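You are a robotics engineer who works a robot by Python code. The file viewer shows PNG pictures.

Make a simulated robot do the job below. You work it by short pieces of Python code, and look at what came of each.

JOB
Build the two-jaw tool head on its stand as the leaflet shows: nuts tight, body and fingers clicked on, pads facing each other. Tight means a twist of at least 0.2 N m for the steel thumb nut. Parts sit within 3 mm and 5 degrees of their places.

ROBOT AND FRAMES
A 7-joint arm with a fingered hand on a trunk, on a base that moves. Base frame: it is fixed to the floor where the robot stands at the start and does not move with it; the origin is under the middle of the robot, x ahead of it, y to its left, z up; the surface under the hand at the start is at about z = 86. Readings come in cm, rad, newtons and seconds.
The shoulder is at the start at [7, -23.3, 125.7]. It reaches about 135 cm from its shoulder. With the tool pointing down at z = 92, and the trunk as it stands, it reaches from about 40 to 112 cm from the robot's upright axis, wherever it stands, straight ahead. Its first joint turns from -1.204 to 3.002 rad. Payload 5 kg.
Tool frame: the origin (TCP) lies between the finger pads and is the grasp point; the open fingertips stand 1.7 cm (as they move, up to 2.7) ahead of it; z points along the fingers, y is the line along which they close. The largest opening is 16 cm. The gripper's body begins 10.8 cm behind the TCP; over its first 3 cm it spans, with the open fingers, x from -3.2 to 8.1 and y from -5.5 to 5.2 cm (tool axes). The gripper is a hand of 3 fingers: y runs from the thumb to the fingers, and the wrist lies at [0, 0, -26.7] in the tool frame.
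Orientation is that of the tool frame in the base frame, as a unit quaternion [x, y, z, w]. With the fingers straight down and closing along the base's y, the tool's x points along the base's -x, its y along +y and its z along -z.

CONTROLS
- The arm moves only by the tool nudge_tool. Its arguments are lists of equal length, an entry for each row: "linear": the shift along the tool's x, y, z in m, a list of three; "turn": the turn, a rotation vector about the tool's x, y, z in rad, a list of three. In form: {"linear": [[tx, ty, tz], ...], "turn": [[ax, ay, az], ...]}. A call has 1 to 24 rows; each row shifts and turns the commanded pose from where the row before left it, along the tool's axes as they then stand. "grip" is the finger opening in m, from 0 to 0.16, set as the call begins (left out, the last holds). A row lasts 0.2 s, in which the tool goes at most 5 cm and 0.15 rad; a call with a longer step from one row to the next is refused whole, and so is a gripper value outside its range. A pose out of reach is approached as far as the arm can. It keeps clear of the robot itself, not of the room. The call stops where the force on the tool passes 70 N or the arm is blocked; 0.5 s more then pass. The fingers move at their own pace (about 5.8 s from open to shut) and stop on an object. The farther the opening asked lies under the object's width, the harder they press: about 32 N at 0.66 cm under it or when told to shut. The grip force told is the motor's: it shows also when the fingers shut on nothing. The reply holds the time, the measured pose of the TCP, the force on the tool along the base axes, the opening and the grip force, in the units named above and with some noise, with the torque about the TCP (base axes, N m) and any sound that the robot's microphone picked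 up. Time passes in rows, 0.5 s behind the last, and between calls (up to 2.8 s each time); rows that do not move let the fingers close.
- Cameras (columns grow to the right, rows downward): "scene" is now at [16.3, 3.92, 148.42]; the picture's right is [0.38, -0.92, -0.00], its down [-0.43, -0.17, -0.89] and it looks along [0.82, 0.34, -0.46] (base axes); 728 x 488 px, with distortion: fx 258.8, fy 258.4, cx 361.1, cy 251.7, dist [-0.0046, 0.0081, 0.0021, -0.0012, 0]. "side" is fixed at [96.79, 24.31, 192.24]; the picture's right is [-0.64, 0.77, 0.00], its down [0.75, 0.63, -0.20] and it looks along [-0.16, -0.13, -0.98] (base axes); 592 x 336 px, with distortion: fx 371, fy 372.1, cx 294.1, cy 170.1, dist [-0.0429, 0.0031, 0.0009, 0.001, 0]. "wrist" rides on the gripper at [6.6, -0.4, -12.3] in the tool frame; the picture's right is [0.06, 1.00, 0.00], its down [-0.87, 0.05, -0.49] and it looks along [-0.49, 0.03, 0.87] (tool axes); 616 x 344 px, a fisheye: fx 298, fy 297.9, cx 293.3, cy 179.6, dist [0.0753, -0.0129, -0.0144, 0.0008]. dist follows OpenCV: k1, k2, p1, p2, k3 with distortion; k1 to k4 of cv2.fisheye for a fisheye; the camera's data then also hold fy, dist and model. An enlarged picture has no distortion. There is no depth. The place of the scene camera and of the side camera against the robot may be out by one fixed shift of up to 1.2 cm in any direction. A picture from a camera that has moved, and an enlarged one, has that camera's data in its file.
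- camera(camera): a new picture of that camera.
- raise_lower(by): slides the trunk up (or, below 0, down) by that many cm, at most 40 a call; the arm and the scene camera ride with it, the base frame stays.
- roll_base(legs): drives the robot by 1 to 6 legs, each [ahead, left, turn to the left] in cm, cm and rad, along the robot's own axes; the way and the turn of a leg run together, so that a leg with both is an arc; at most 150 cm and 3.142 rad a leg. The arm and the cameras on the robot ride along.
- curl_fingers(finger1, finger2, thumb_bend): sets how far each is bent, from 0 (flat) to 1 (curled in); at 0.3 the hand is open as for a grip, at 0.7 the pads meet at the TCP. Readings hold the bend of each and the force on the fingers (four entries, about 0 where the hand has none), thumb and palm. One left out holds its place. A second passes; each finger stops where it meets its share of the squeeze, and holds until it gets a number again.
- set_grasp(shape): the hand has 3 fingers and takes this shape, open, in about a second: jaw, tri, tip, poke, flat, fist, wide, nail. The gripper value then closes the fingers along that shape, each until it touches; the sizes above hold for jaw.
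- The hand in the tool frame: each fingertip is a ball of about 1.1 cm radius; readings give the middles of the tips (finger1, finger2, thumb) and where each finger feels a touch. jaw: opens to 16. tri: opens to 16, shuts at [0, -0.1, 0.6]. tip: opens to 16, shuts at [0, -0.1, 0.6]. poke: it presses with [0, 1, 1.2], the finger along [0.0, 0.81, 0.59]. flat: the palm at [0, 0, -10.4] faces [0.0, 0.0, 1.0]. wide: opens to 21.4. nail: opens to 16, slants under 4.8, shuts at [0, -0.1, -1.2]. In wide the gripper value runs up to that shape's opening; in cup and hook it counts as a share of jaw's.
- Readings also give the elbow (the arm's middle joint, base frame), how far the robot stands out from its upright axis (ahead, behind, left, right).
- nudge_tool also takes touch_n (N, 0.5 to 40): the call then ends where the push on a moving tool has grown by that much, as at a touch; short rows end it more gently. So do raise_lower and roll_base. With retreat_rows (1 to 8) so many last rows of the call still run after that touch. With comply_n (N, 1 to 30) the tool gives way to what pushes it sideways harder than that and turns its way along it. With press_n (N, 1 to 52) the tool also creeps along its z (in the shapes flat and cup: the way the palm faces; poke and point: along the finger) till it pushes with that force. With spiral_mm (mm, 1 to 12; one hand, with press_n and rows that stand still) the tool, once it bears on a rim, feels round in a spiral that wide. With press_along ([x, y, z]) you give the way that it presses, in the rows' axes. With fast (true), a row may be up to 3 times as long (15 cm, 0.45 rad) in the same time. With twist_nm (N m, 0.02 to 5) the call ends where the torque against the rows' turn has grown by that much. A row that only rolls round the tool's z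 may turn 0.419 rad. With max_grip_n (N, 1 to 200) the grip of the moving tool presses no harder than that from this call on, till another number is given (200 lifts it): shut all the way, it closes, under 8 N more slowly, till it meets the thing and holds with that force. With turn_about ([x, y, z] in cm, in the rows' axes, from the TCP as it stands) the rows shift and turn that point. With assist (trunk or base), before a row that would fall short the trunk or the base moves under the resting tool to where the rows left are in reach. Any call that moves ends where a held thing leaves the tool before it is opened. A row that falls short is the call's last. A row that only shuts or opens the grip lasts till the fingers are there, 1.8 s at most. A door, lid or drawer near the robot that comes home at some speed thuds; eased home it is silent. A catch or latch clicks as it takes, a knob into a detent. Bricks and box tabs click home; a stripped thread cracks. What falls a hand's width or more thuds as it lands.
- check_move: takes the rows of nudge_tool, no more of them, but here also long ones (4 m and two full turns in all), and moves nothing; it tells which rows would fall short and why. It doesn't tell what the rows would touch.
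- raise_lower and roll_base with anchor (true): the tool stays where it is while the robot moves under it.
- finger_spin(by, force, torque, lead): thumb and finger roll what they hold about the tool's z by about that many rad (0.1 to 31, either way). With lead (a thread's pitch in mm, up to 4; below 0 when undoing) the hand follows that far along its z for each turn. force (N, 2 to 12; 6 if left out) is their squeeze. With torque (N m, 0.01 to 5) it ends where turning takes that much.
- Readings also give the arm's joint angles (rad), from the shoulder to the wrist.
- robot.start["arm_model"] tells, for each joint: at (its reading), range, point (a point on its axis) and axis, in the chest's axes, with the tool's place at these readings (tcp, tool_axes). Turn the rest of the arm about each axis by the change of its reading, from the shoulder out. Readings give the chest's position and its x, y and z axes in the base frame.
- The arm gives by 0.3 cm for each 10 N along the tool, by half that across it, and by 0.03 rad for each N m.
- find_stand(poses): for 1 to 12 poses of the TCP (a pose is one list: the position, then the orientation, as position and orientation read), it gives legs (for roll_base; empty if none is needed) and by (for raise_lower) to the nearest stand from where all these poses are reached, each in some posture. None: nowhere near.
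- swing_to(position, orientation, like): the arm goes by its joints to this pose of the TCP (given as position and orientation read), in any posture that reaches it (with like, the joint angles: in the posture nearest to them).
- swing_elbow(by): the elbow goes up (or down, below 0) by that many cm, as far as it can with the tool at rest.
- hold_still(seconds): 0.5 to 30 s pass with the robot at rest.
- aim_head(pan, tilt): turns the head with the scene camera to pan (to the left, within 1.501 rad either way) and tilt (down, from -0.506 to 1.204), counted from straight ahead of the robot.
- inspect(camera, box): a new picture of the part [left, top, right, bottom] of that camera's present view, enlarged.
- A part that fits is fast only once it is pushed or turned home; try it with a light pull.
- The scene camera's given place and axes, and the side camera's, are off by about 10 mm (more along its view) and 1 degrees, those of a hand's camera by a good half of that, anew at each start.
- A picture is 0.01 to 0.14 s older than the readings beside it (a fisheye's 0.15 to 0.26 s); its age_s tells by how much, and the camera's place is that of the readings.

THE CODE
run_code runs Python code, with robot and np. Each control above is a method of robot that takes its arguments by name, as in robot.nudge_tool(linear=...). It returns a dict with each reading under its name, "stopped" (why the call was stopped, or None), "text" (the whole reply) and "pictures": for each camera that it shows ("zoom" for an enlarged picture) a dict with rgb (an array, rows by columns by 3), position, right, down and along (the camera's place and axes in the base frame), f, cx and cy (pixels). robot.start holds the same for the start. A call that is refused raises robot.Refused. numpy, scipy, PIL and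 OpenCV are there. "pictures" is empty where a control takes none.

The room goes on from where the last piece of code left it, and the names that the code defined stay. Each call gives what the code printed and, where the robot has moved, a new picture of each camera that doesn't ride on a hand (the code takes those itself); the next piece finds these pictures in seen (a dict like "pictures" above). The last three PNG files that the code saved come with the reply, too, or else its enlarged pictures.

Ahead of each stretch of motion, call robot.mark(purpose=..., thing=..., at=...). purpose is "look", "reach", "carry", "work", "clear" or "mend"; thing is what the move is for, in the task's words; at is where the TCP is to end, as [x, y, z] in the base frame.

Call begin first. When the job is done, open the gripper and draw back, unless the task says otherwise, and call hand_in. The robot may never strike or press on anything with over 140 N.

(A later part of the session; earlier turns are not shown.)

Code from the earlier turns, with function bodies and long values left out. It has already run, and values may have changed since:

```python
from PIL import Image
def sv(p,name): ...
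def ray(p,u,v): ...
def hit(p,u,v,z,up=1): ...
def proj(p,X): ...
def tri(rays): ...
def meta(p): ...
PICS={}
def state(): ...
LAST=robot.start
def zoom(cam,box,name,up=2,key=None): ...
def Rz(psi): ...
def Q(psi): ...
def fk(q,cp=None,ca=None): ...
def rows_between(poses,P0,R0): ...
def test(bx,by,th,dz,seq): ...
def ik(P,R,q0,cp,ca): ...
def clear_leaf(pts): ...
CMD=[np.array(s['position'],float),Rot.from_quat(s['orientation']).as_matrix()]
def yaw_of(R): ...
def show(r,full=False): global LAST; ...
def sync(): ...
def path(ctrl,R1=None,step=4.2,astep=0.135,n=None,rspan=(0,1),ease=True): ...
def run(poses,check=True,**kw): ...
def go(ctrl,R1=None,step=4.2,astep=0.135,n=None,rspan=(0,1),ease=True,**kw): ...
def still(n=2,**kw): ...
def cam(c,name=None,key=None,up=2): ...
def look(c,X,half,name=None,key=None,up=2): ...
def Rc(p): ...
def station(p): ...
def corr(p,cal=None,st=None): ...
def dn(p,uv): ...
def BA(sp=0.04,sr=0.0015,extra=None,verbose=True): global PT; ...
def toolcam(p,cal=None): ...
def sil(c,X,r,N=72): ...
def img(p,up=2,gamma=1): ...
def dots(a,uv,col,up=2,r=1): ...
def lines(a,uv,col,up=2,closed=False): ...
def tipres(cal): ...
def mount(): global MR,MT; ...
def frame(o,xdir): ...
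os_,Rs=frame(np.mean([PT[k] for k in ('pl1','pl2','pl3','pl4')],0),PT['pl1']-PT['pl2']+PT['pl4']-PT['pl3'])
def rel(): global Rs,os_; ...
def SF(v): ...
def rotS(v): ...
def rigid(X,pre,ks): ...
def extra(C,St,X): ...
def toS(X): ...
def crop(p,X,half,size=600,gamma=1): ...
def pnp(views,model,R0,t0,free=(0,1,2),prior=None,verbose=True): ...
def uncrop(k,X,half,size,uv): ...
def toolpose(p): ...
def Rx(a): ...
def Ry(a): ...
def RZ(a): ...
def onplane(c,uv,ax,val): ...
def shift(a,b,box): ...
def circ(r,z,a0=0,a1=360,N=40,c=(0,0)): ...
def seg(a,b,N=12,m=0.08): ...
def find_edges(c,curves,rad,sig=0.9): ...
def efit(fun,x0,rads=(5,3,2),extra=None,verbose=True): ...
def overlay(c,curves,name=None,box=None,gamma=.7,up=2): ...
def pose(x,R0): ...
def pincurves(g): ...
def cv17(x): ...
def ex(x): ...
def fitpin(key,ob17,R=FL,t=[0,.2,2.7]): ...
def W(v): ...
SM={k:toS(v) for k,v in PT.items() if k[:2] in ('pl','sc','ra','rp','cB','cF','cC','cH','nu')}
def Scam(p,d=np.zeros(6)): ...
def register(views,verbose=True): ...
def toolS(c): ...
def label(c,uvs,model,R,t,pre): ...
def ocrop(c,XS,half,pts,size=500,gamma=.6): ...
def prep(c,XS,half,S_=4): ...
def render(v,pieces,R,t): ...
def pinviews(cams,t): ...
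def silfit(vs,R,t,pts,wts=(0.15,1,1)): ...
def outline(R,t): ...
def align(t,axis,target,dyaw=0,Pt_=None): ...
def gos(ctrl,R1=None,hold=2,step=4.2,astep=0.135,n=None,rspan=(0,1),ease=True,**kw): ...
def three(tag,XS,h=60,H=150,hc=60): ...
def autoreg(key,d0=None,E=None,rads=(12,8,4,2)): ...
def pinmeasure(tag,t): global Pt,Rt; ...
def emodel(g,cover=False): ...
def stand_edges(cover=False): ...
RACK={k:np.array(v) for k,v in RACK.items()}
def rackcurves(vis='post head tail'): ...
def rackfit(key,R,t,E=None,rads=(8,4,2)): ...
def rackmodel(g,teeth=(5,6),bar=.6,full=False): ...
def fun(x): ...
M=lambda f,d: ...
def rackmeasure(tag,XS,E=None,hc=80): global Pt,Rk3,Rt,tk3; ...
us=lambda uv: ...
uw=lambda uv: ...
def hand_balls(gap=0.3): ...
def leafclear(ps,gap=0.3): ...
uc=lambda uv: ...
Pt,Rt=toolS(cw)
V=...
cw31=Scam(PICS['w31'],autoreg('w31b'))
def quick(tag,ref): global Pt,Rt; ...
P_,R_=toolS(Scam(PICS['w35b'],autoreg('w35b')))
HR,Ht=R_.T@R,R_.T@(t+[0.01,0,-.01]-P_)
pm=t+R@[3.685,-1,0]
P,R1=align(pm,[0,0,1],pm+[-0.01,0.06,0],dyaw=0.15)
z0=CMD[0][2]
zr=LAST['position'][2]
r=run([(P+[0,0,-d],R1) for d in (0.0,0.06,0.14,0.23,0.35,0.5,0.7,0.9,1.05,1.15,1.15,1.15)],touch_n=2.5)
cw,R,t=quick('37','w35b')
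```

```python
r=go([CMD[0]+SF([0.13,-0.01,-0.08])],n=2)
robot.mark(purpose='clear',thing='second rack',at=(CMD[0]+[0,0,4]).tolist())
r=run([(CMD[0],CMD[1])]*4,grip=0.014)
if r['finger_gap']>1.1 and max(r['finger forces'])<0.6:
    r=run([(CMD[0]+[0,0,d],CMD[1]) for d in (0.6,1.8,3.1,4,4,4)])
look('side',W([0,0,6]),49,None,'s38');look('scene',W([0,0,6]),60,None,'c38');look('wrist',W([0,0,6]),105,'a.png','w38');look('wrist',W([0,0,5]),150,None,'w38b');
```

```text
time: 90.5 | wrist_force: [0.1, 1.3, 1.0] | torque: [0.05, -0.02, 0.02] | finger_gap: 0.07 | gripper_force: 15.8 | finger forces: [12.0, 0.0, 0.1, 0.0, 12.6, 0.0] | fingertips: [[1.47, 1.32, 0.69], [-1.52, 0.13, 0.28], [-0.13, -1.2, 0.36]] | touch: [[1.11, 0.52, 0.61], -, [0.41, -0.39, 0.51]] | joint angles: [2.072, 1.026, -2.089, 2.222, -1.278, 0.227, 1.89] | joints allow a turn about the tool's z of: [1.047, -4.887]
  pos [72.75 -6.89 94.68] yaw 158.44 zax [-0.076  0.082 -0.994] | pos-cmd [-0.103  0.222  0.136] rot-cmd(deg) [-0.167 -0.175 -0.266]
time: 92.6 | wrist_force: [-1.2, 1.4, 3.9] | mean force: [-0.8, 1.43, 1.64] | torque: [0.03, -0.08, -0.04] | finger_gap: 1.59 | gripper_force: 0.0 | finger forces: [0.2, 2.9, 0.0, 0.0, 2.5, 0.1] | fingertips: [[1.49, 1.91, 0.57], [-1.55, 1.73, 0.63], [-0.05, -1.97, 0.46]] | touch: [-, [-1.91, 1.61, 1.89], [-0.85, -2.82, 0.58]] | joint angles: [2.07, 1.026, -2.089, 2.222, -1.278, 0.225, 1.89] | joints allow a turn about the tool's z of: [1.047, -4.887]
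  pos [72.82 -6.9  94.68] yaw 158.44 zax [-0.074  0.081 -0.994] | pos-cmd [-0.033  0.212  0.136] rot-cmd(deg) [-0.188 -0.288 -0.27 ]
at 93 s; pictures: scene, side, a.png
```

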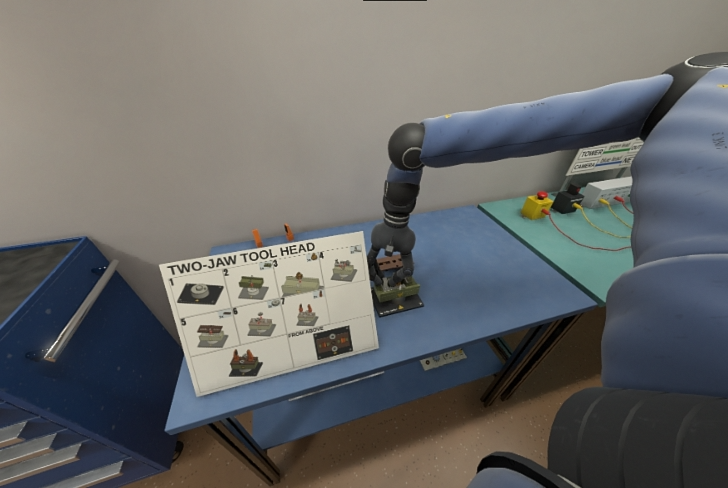

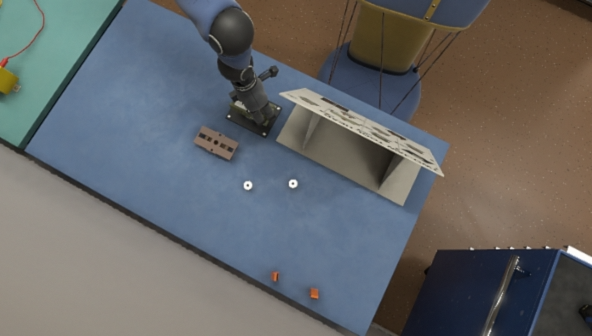

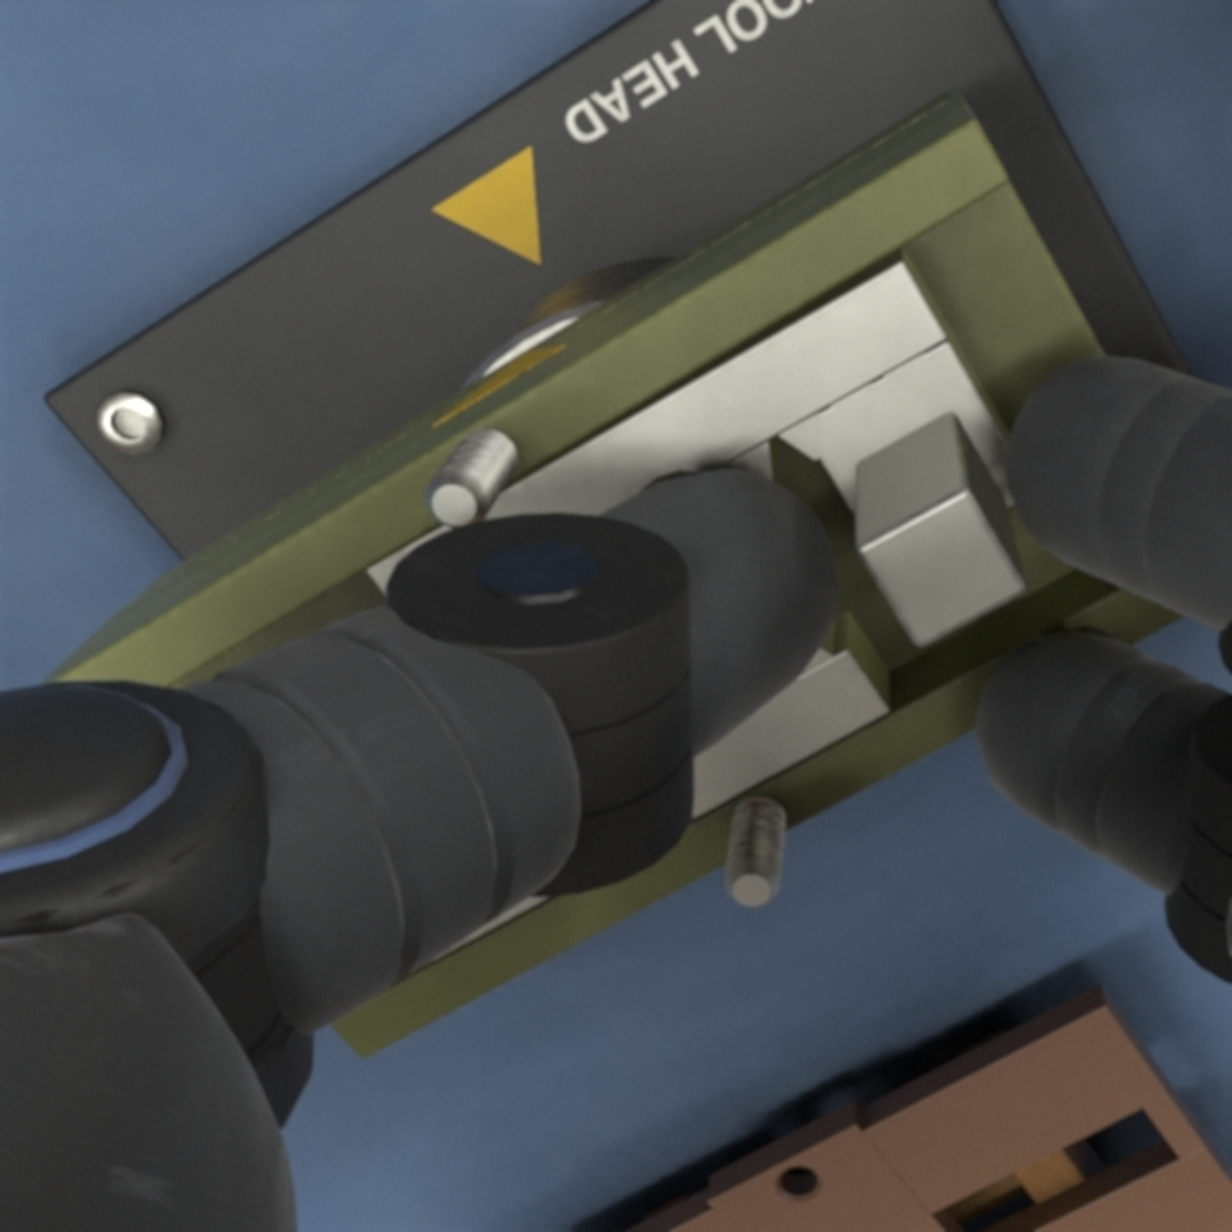

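```python
r=run([(CMD[0]+[0,0,d],CMD[1]) for d in (0.3,0.9,2.0,3.2,4,4,4,4)])
look('side',W([0,0,6]),49,None,'s38');look('scene',W([0,0,6]),60,None,'c38');look('wrist',W([0,0,6]),105,'a.png','w38');look('wrist',W([0,0,5]),150,None,'w38b');
Image.fromarray(crop(PICS['c38'],W([0,0,6.5]),150,900,.7)).save('b.png')
```

```text
time: 94.8 | wrist_force: [0.0, -0.5, 0.2] | mean force: [-0.2, 0.01, -0.46] | torque: [-0.01, 0.02, 0.02] | finger_gap: 1.47 | gripper_force: 0.1 | finger forces: [0.0, 0.0, 0.0, 0.0, 0.0, 0.0] | fingertips: [[1.49, 1.91, 0.57], [-1.49, 1.69, 0.7], [-0.01, -1.92, 0.51]] | joint angles: [2.128, 1.026, -2.068, 2.222, -1.318, 0.291, 1.892] | joints allow a turn about the tool's z of: [1.047, -4.887]
  pos [72.93 -6.88 98.57] yaw 158.44 zax [-0.076  0.082 -0.994] | pos-cmd [0.077 0.232 0.026] rot-cmd(deg) [-0.167 -0.175 -0.266]
at 95 s; pictures: scene, side, a.png, b.png
```

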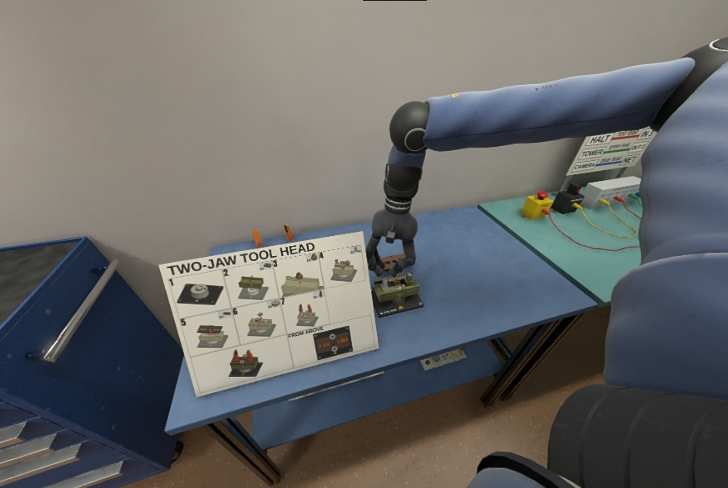

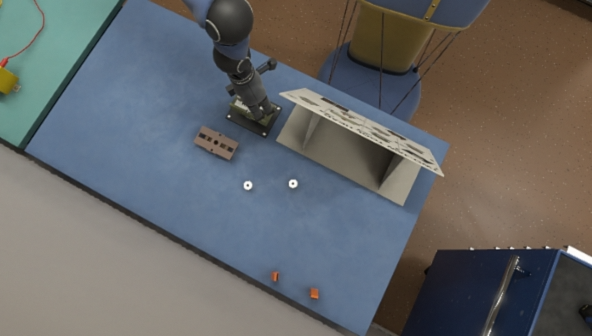

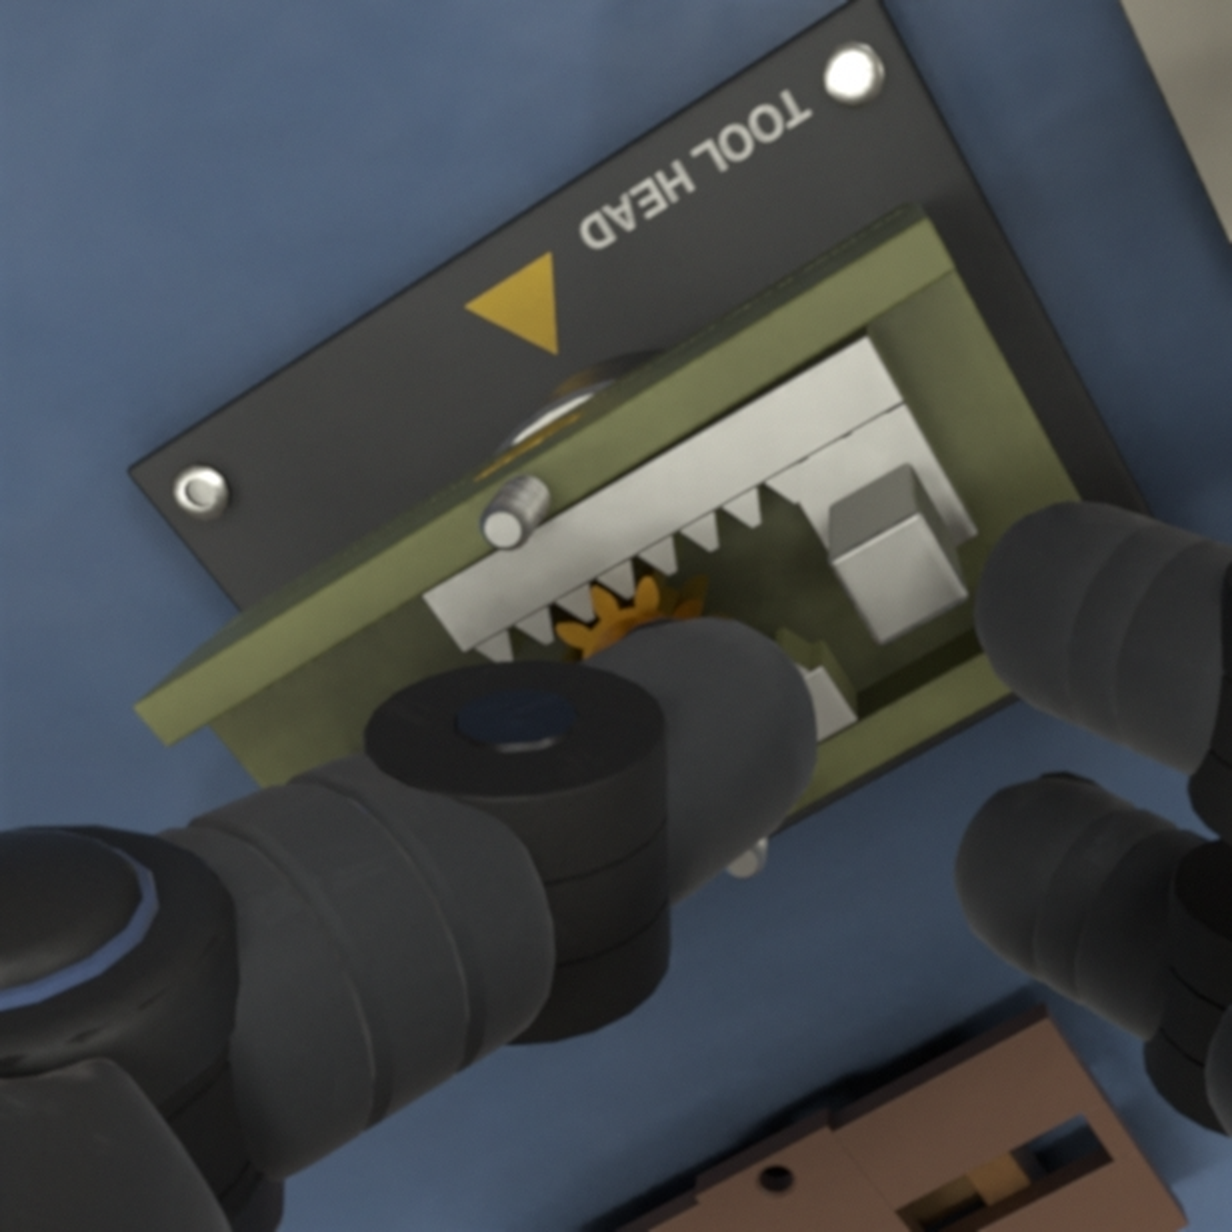

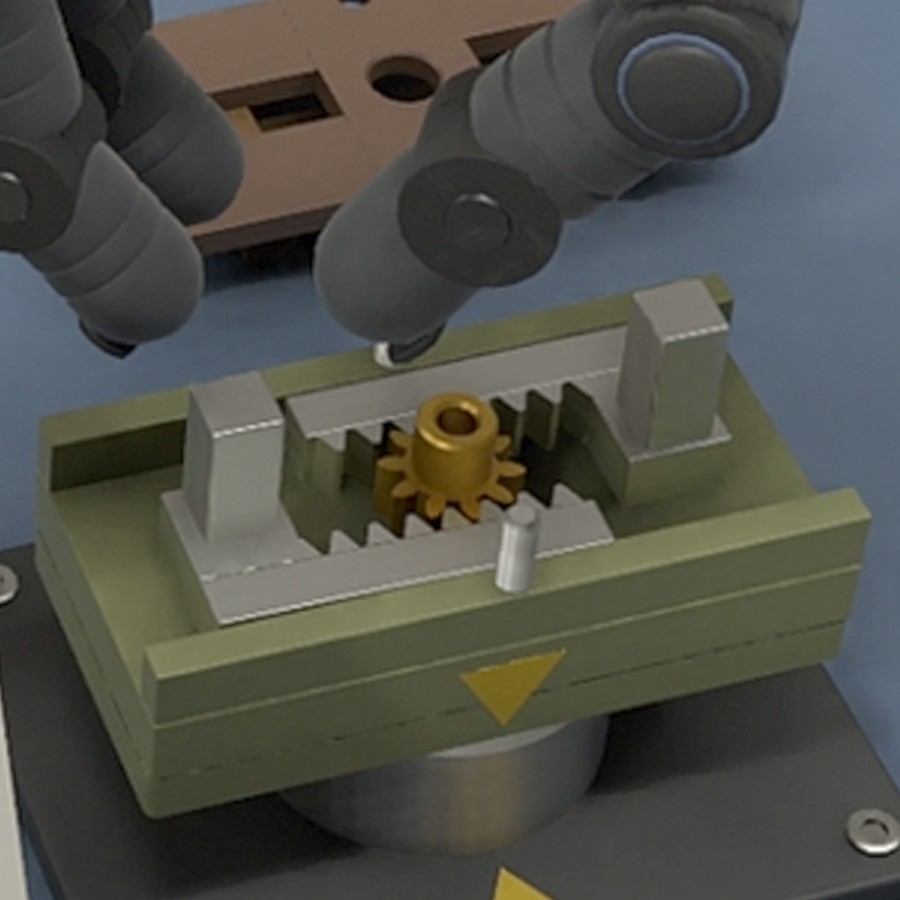

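```python
dw=register({'w38':dict(pl1=(127,472),sc1=(201,492),sc2=(855,73),b1=(133,707),b2=(929,220),studF=(502,530),cFL=(1048,1021),cHF=(777,1179))})
cw=Scam(PICS['w38'],dw)
R,t=pnp([(cw,dict(ra1=(866,336),ra3=(464,652),ra4=(978,532),rp1=(920,512),rp2=(832,562),rp3=(883,646),rp4=(968,596),k0=(756,527),k1=(714,550),k2=(672,573),k5=(549,642)))],RACK,np.eye(3),[-3.7,0,4.8]); print(t+R@[0,0,3.5])
X=W([0,0,6.5]); uc=lambda uv:uncrop('c38',X,150,900,uv); cc=Scam(PICS['c38'],register({'c38':M(uc,dict(studF=(522,514),b1=(871,518),b2=(159,679),b3=(39,418),b4=(720,274)))}))
pnp([(cc,M(uc,dict(rp1=(702,280),rp2=(633,292),rp3=(660,339),rp4=(729,326),ra5=(628,459),ra4=(731,436),ra2=(287,400)))),(cw,dict(ra2=(858,720),ra3=(824,666)))],RACK,RZ(180),[3.7,0,4.8],free=(2,))
print('hub',hit(cc,*uc((458,419)),4.81+2.115,2))
oc,Rcv=frame(np.mean([PT[k] for k in ('cFR','cFL','cBL','cBR')],0),PT['cFR']-PT['cFL']+PT['cBR']-PT['cBL']); print(oc,yaw_of(Rcv))
for k in ('cFR','cFL','cBL','cBR','cC','cHF','cHB'): print(k,(PT[k]-oc)@Rcv)
c=corr(PICS['w1cover'])
for n_,uv in dict(s1=(469,147),s2=(572,99),s3=(702,468),s4=(601,511),s5=(689,748),s6=(787,709),e1=(429,586),e2=(885,392),e3=(961,636),e4=(521,816),h1=(489,688),h2=(540,684),H1=(641,612),H2=(749,608)).items(): print(n_,(hit(c,*uv,oc[2],2)-oc)@Rcv,end=' ')
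c=corr(PICS['w5cover']); o,d=ray(c,*dn(c,(1158,1055))); print('\nthickness',oc[2]-tri([(o,d),(PT['cFL'],np.array([0,0,1.]))])[0][2])
```

```text
reg ['w38'] [-0.08  -0.066 -0.108] [ 0.001 -0.029  0.043] rms 0.68
   rms 0.61 sd [0.015 0.014 0.053 0.005 0.004 0.002] t [-3.694  0.109  4.834] rot [ 0.458 -0.683 -0.953]
[-3.736  0.081  8.334]
   reg ['c38'] [-0.034 -0.03  -0.006] [-0.044 -0.008  0.062] rms 0.29
   rms 0.60 sd [0.025 0.05  0.054 0.006] t [3.706 0.03  4.941] rot [0.    0.    0.378]
hub [0.099 0.134 6.925]
[ 87.544 -12.306  87.91 ] 282.90852403462935
cFR [ 6.156 -2.884 -0.001]
cFL [-6.168 -2.877 -0.006]
cBL [-6.176  2.877  0.006]
cBR [6.189 2.884 0.001]
cC [0.034 0.004 0.006]
cHF [ 0.027 -2.538  0.012]
cHB [0.029 2.542 0.01 ]
s1 [5.705 0.665 0.   ] s2 [ 5.712 -0.661  0.   ] s3 [ 1.532 -0.673  0.   ] s4 [1.533 0.696 0.   ] s5 [-1.501  0.693  0.   ] s6 [-1.511 -0.684  0.   ] e1 [1.516 3.084 0.   ] e2 [ 1.511 -3.096  0.   ] e3 [-1.485 -3.094  0.   ] e4 [-1.498  3.104  0.   ] h1 [0.122 2.859 0.   ] h2 [-0.071  2.219  0.   ] H1 [0.261 0.665 0.   ] H2 [-0.192 -0.651  0.   ] 
thickness 0.6133280526837268
at 95 s; pictures: none, as the robot has not moved
```

```python
RA=Rz(yaw_of(Rcv))@Rx(-1.3); PA=oc+Rcv@[0.015,0,-0.3]-RA@np.array([0,0.0,0.5])
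robot.mark(purpose='reach',thing='cover',at=PA.tolist())
ps=path([CMD[0]+SF([3,9,1]),[PA[0],PA[1],98],PA+[0,0,2.8]],RA,step=2.2,rspan=(0.1,0.9)); print(len(ps),leafclear(ps,6))
assert leafclear(ps,6)>1
r=run(ps+[ps[-1]]*3,grip=0.078)
look('wrist',oc,150,'a.png','w39');look('side',W([0,0,6]),49,'b.png','s39');look('wrist',W([0,0,6.5]),75,None,'w39s');
```

```text
20 3.196237584765213
time: 99.5 | wrist_force: [0.3, -0.7, -0.8] | mean force: [-0.04, 0.08, -0.3] | torque: [0.02, 0.0, 0.0] | finger_gap: 7.72 | gripper_force: 0.1 | finger forces: [0.0, 0.1, 0.1, 0.0, 0.0, 0.0] | fingertips: [[1.5, 4.88, 0.5], [-1.41, 4.9, 0.74], [-0.01, -5.15, 0.52]] | joint angles: [2.1, 0.934, -2.292, 1.902, -1.22, 0.209, -0.548] | joints allow a turn about the tool's z of: [3.491, -2.443]
  pos [ 87.51 -12.29  91.03] yaw 282.50 zax [-0.021 -0.007 -1.   ] | pos-cmd [-0.048  0.028  0.12 ] rot-cmd(deg) [-0.092 -0.088 -0.406]
at 100 s; pictures: scene, side, a.png, b.png
```

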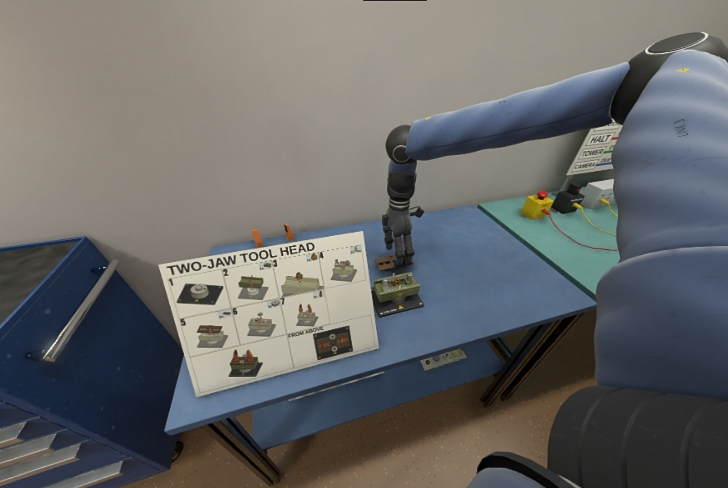

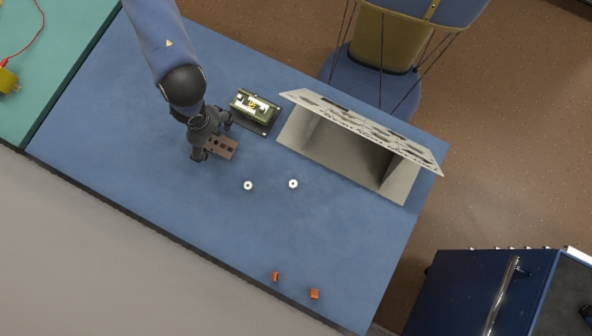

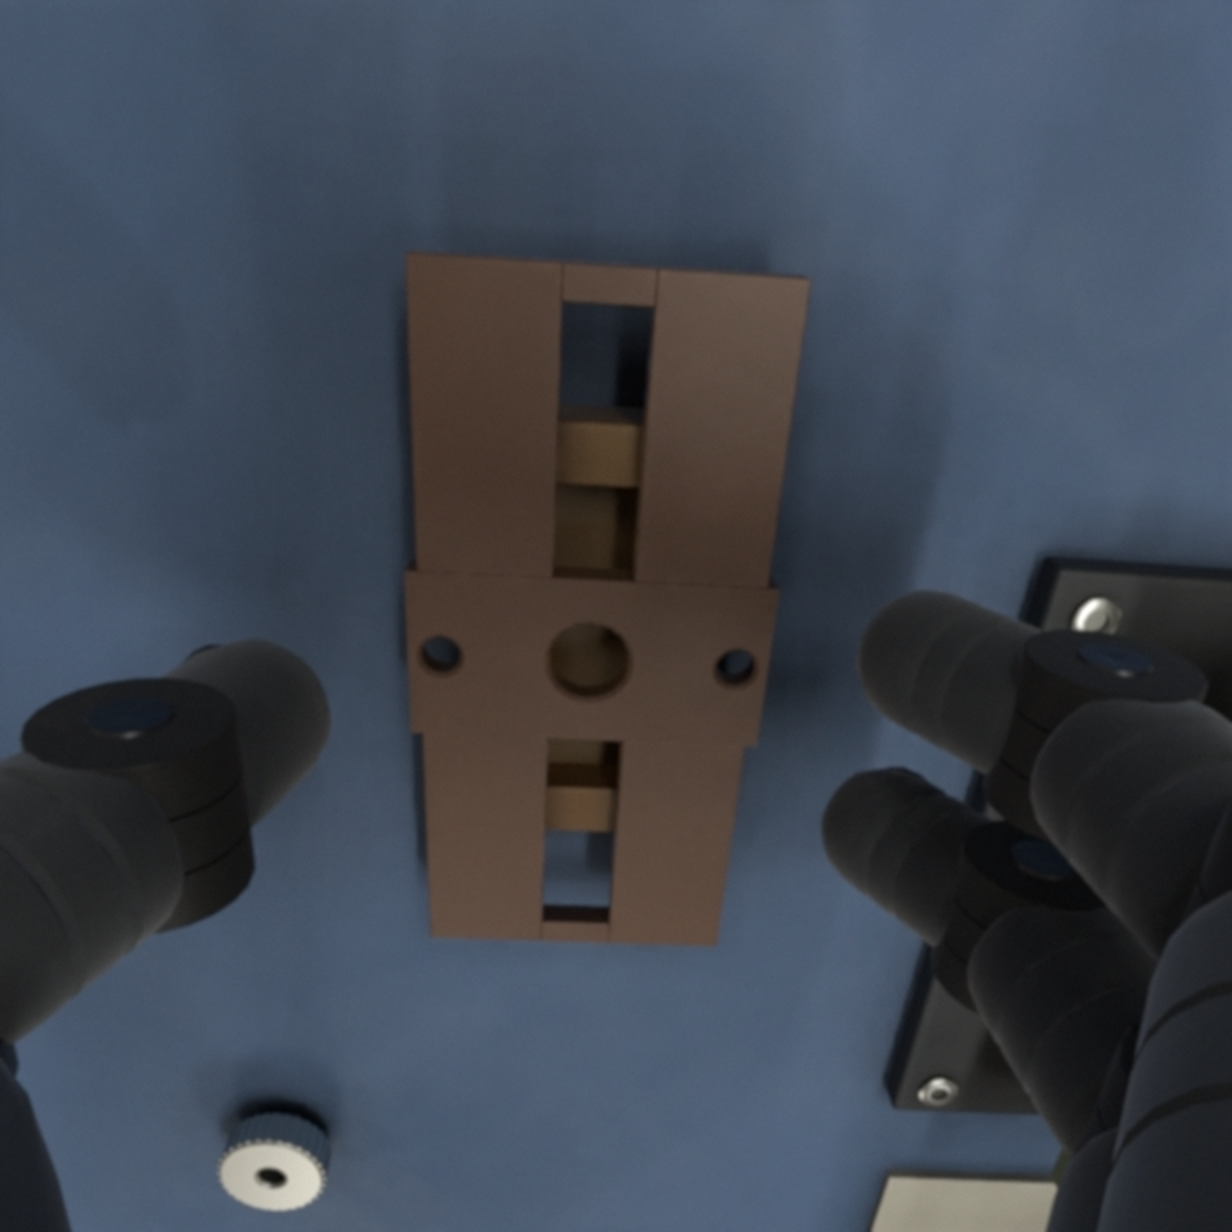

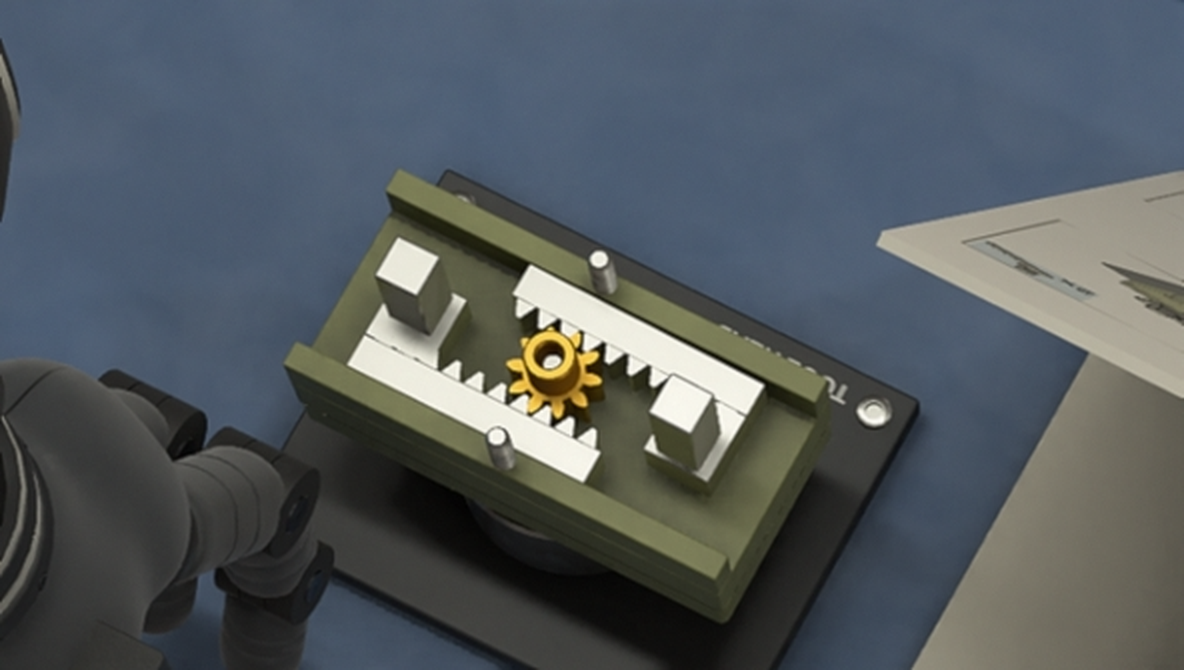

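```python
cs_=Scam(PICS['s39'],register({'s39':dict(studF=(598,258),studB=(497,436),b1=(399,169),b4=(284,363),b3=(712,581),b2=(828,378),sc2=(874,410))}))
T_=lambda a,b:tri([ray(cs_,*dn(cs_,a)),ray(cc,*dn(cc,uc(b)))])
print('hub',T_((550.5,352),(458,419)),'postR',T_((407.5,266),(681,309)),'postL',T_((681,404),(237,403)),'tail A',T_((584,481),(287,400)),'head B',T_((764,384),(221,620)))
COV=dict(cFR=[6.17,-2.88,0],cFL=[-6.17,-2.88,0],cBL=[-6.17,2.88,0],cBR=[6.17,2.88,0],cC=[0,0,0],cHF=[0,-2.542,0],cHB=[0,2.542,0],eFR=[1.5,-3.095,0],eFL=[-1.5,-3.095,0],eBL=[-1.5,3.095,0],eBR=[1.5,3.095,0]); COV={k:np.array(v,float) for k,v in COV.items()}
R,t=pnp([(corr(PICS['w39']),dict(cFR=(809,278),cFL=(717,945),cBL=(431,937),cBR=(406,254),eFR=(778,590),eFL=(756,746),eBL=(411,732),eBR=(404,572)))],COV,Rcv,oc)
P,Rt=toolpose(PICS['w39']); g=Rt.T@(t+R@[0,0,-.3]-P); print(g,yaw_of(Rt)-yaw_of(R)); dP=CMD[1]@(g-[0,0,0.5]); print(dP)
Rk,tk=Rt.T@R,Rt.T@(t-P-dP)
```

```text
reg ['s39'] [-0.018 -0.04  -0.039] [0.011 0.002 0.019] rms 0.66
hub (array([ 0.016, -0.035,  7.117]), [np.float64(0.0025151892901696497), np.float64(0.002515189290174869)]) postR (array([3.703, 0.041, 8.447]), [np.float64(0.00023838015737911246), np.float64(0.00023838015738005748)]) postL (array([-3.727,  0.089,  8.427]), [np.float64(0.008717357826617334), np.float64(0.008717357826608766)]) tail A (array([-1.968,  2.147,  5.976]), [np.float64(0.0019943961511207004), np.float64(0.001994396151115713)]) head B (array([-4.645, -2.049,  6.032]), [np.float64(0.016598239683818544), np.float64(0.01659823968381673)])
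   rms 0.37 sd [0.008 0.01  0.027 0.007 0.005 0.002] t [ 87.625 -12.327  87.976] rot [-0.05   0.144  0.085]
[ 0.059 -0.089  3.422] -0.5969298209062117
[ 0.036 -0.053 -2.924]
at 100 s; pictures: none, as the robot has not moved
```

```python
r=go([CMD[0]+dP*[1,1,.4],CMD[0]+dP],RZ(0.6)@CMD[1],n=4)
r=still(5,grip=0.05,max_grip_n=14)
look('wrist',oc,165,'a.png','w40',up=1);
def covcurves(holes=True):
    E=[seg([sx*1.6,sy*2.885,0],[sx*6.17,sy*2.885,0],16) for sx in (1,-1) for sy in (1,-1)]+[seg([sx*6.175,-2.88,0],[sx*6.175,2.88,0],24) for sx in (1,-1)]
    E+=[seg([sx*1.6,sy*.68,0],[sx*5.6,sy*.68,0],14) for sx in (1,-1) for sy in (1,-1)]
    return E
Rk,tk=rackfit('w40',RZ(0.6)@Rk,tk,covcurves(),rads=(10,5,3,2))
```

```text
time: 100.9 | wrist_force: [-1.0, -0.9, 0.1] | torque: [0.01, 0.02, -0.02] | finger_gap: 7.72 | gripper_force: 0.1 | finger forces: [0.0, 0.0, 0.1, 0.1, 0.0, 0.0] | fingertips: [[1.5, 4.88, 0.5], [-1.41, 4.9, 0.74], [-0.01, -5.15, 0.52]] | joint angles: [2.018, 0.946, -2.241, 1.885, -1.223, 0.168, -0.579] | joints allow a turn about the tool's z of: [3.491, -2.443]
  pos [ 87.54 -12.2   88.03] yaw 283.56 zax [-0.024 -0.004 -1.   ] | pos-cmd [-0.054  0.17   0.044] rot-cmd(deg) [0.062 0.094 0.047]
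time: 102.7 | wrist_force: [0.6, 0.7, 0.0] | mean force: [-0.09, 0.02, 0.13] | torque: [-0.04, 0.02, -0.04] | finger_gap: 5.72 | gripper_force: 13.8 | finger forces: [6.5, 6.5, 0.0, 0.0, 13.1, 0.0] | fingertips: [[1.48, 3.97, 0.61], [-1.52, 3.9, 0.58], [-0.03, -4.0, 0.51]] | touch: [[1.3, 3.13, 0.59], [-1.47, 3.11, 0.57], [-0.03, -2.99, 0.52]] | joint angles: [2.018, 0.948, -2.243, 1.885, -1.223, 0.168, -0.579] | joints allow a turn about the tool's z of: [3.491, -2.443]
  pos [ 87.53 -12.24  88.01] yaw 283.56 zax [-0.024 -0.004 -1.   ] | pos-cmd [-0.064  0.13   0.024] rot-cmd(deg) [0.062 0.094 0.047]
   efit med 0.13 inl 161/168
w40 [-0.033 -0.039  0.12 ] [ 0.163 -0.236 -0.427]
at 103 s; pictures: scene, side, a.png
```

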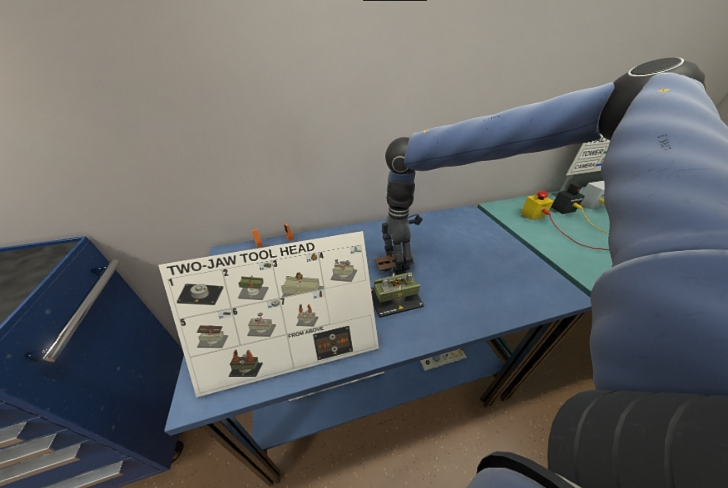

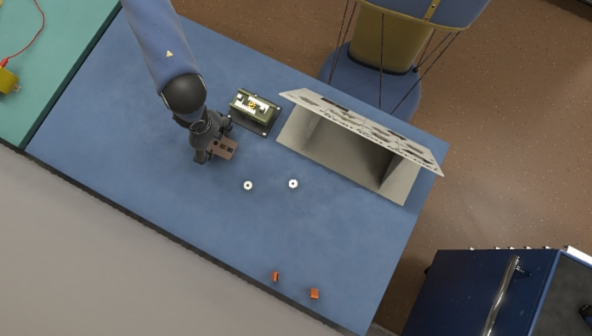

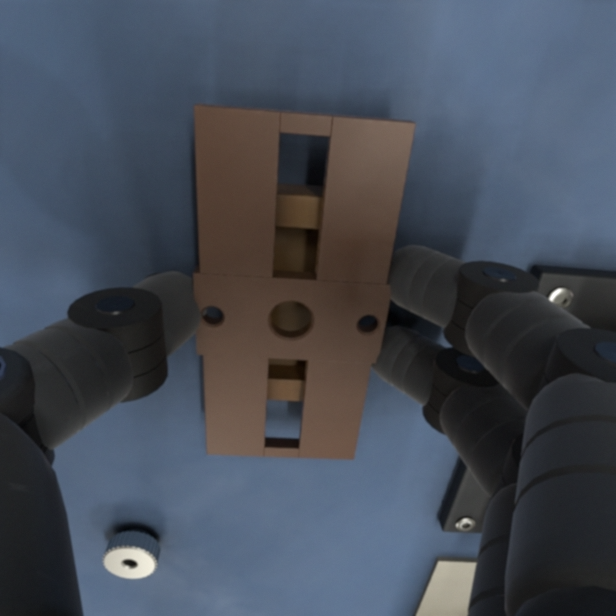

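```python
R1=Rs@RZ(-0.4)@Rk.T; P=W([0.1,0.0,9.35])-R1@tk
robot.mark(purpose='carry',thing='cover',at=(P-[0,0,2.75]).tolist())
r=gos([CMD[0]+[0,0,2],[CMD[0][0],CMD[0][1],98.5],[P[0],P[1],98.3],P],R1,hold=3,step=2.8)
three('41',[0,0,8.5],h=85,H=165,hc=150)
```

```text
time: 105.6 | wrist_force: [-0.1, 0.5, -0.8] | mean force: [-0.29, 0.25, -0.46] | torque: [0.0, 0.0, 0.0] | finger_gap: 5.72 | gripper_force: 14.4 | finger forces: [6.5, 6.5, 0.0, 0.0, 13.0, 0.1] | fingertips: [[1.48, 3.97, 0.61], [-1.52, 3.9, 0.58], [-0.03, -4.0, 0.51]] | touch: [[1.3, 3.13, 0.54], [-1.53, 3.09, 0.63], [0.01, -3.14, 0.53]] | joint angles: [2.154, 1.018, -2.15, 2.253, -1.337, 0.204, -0.258] | joints allow a turn about the tool's z of: [3.142, -2.618]
  pos [73.03 -9.97 96.21] yaw 281.93 zax [-0.026  0.    -1.   ] | pos-cmd [0.021 0.322 0.019] rot-cmd(deg) [ 0.12   0.137 -0.035]
at 106 s; pictures: scene, side, a.png, b.png, c.png
```

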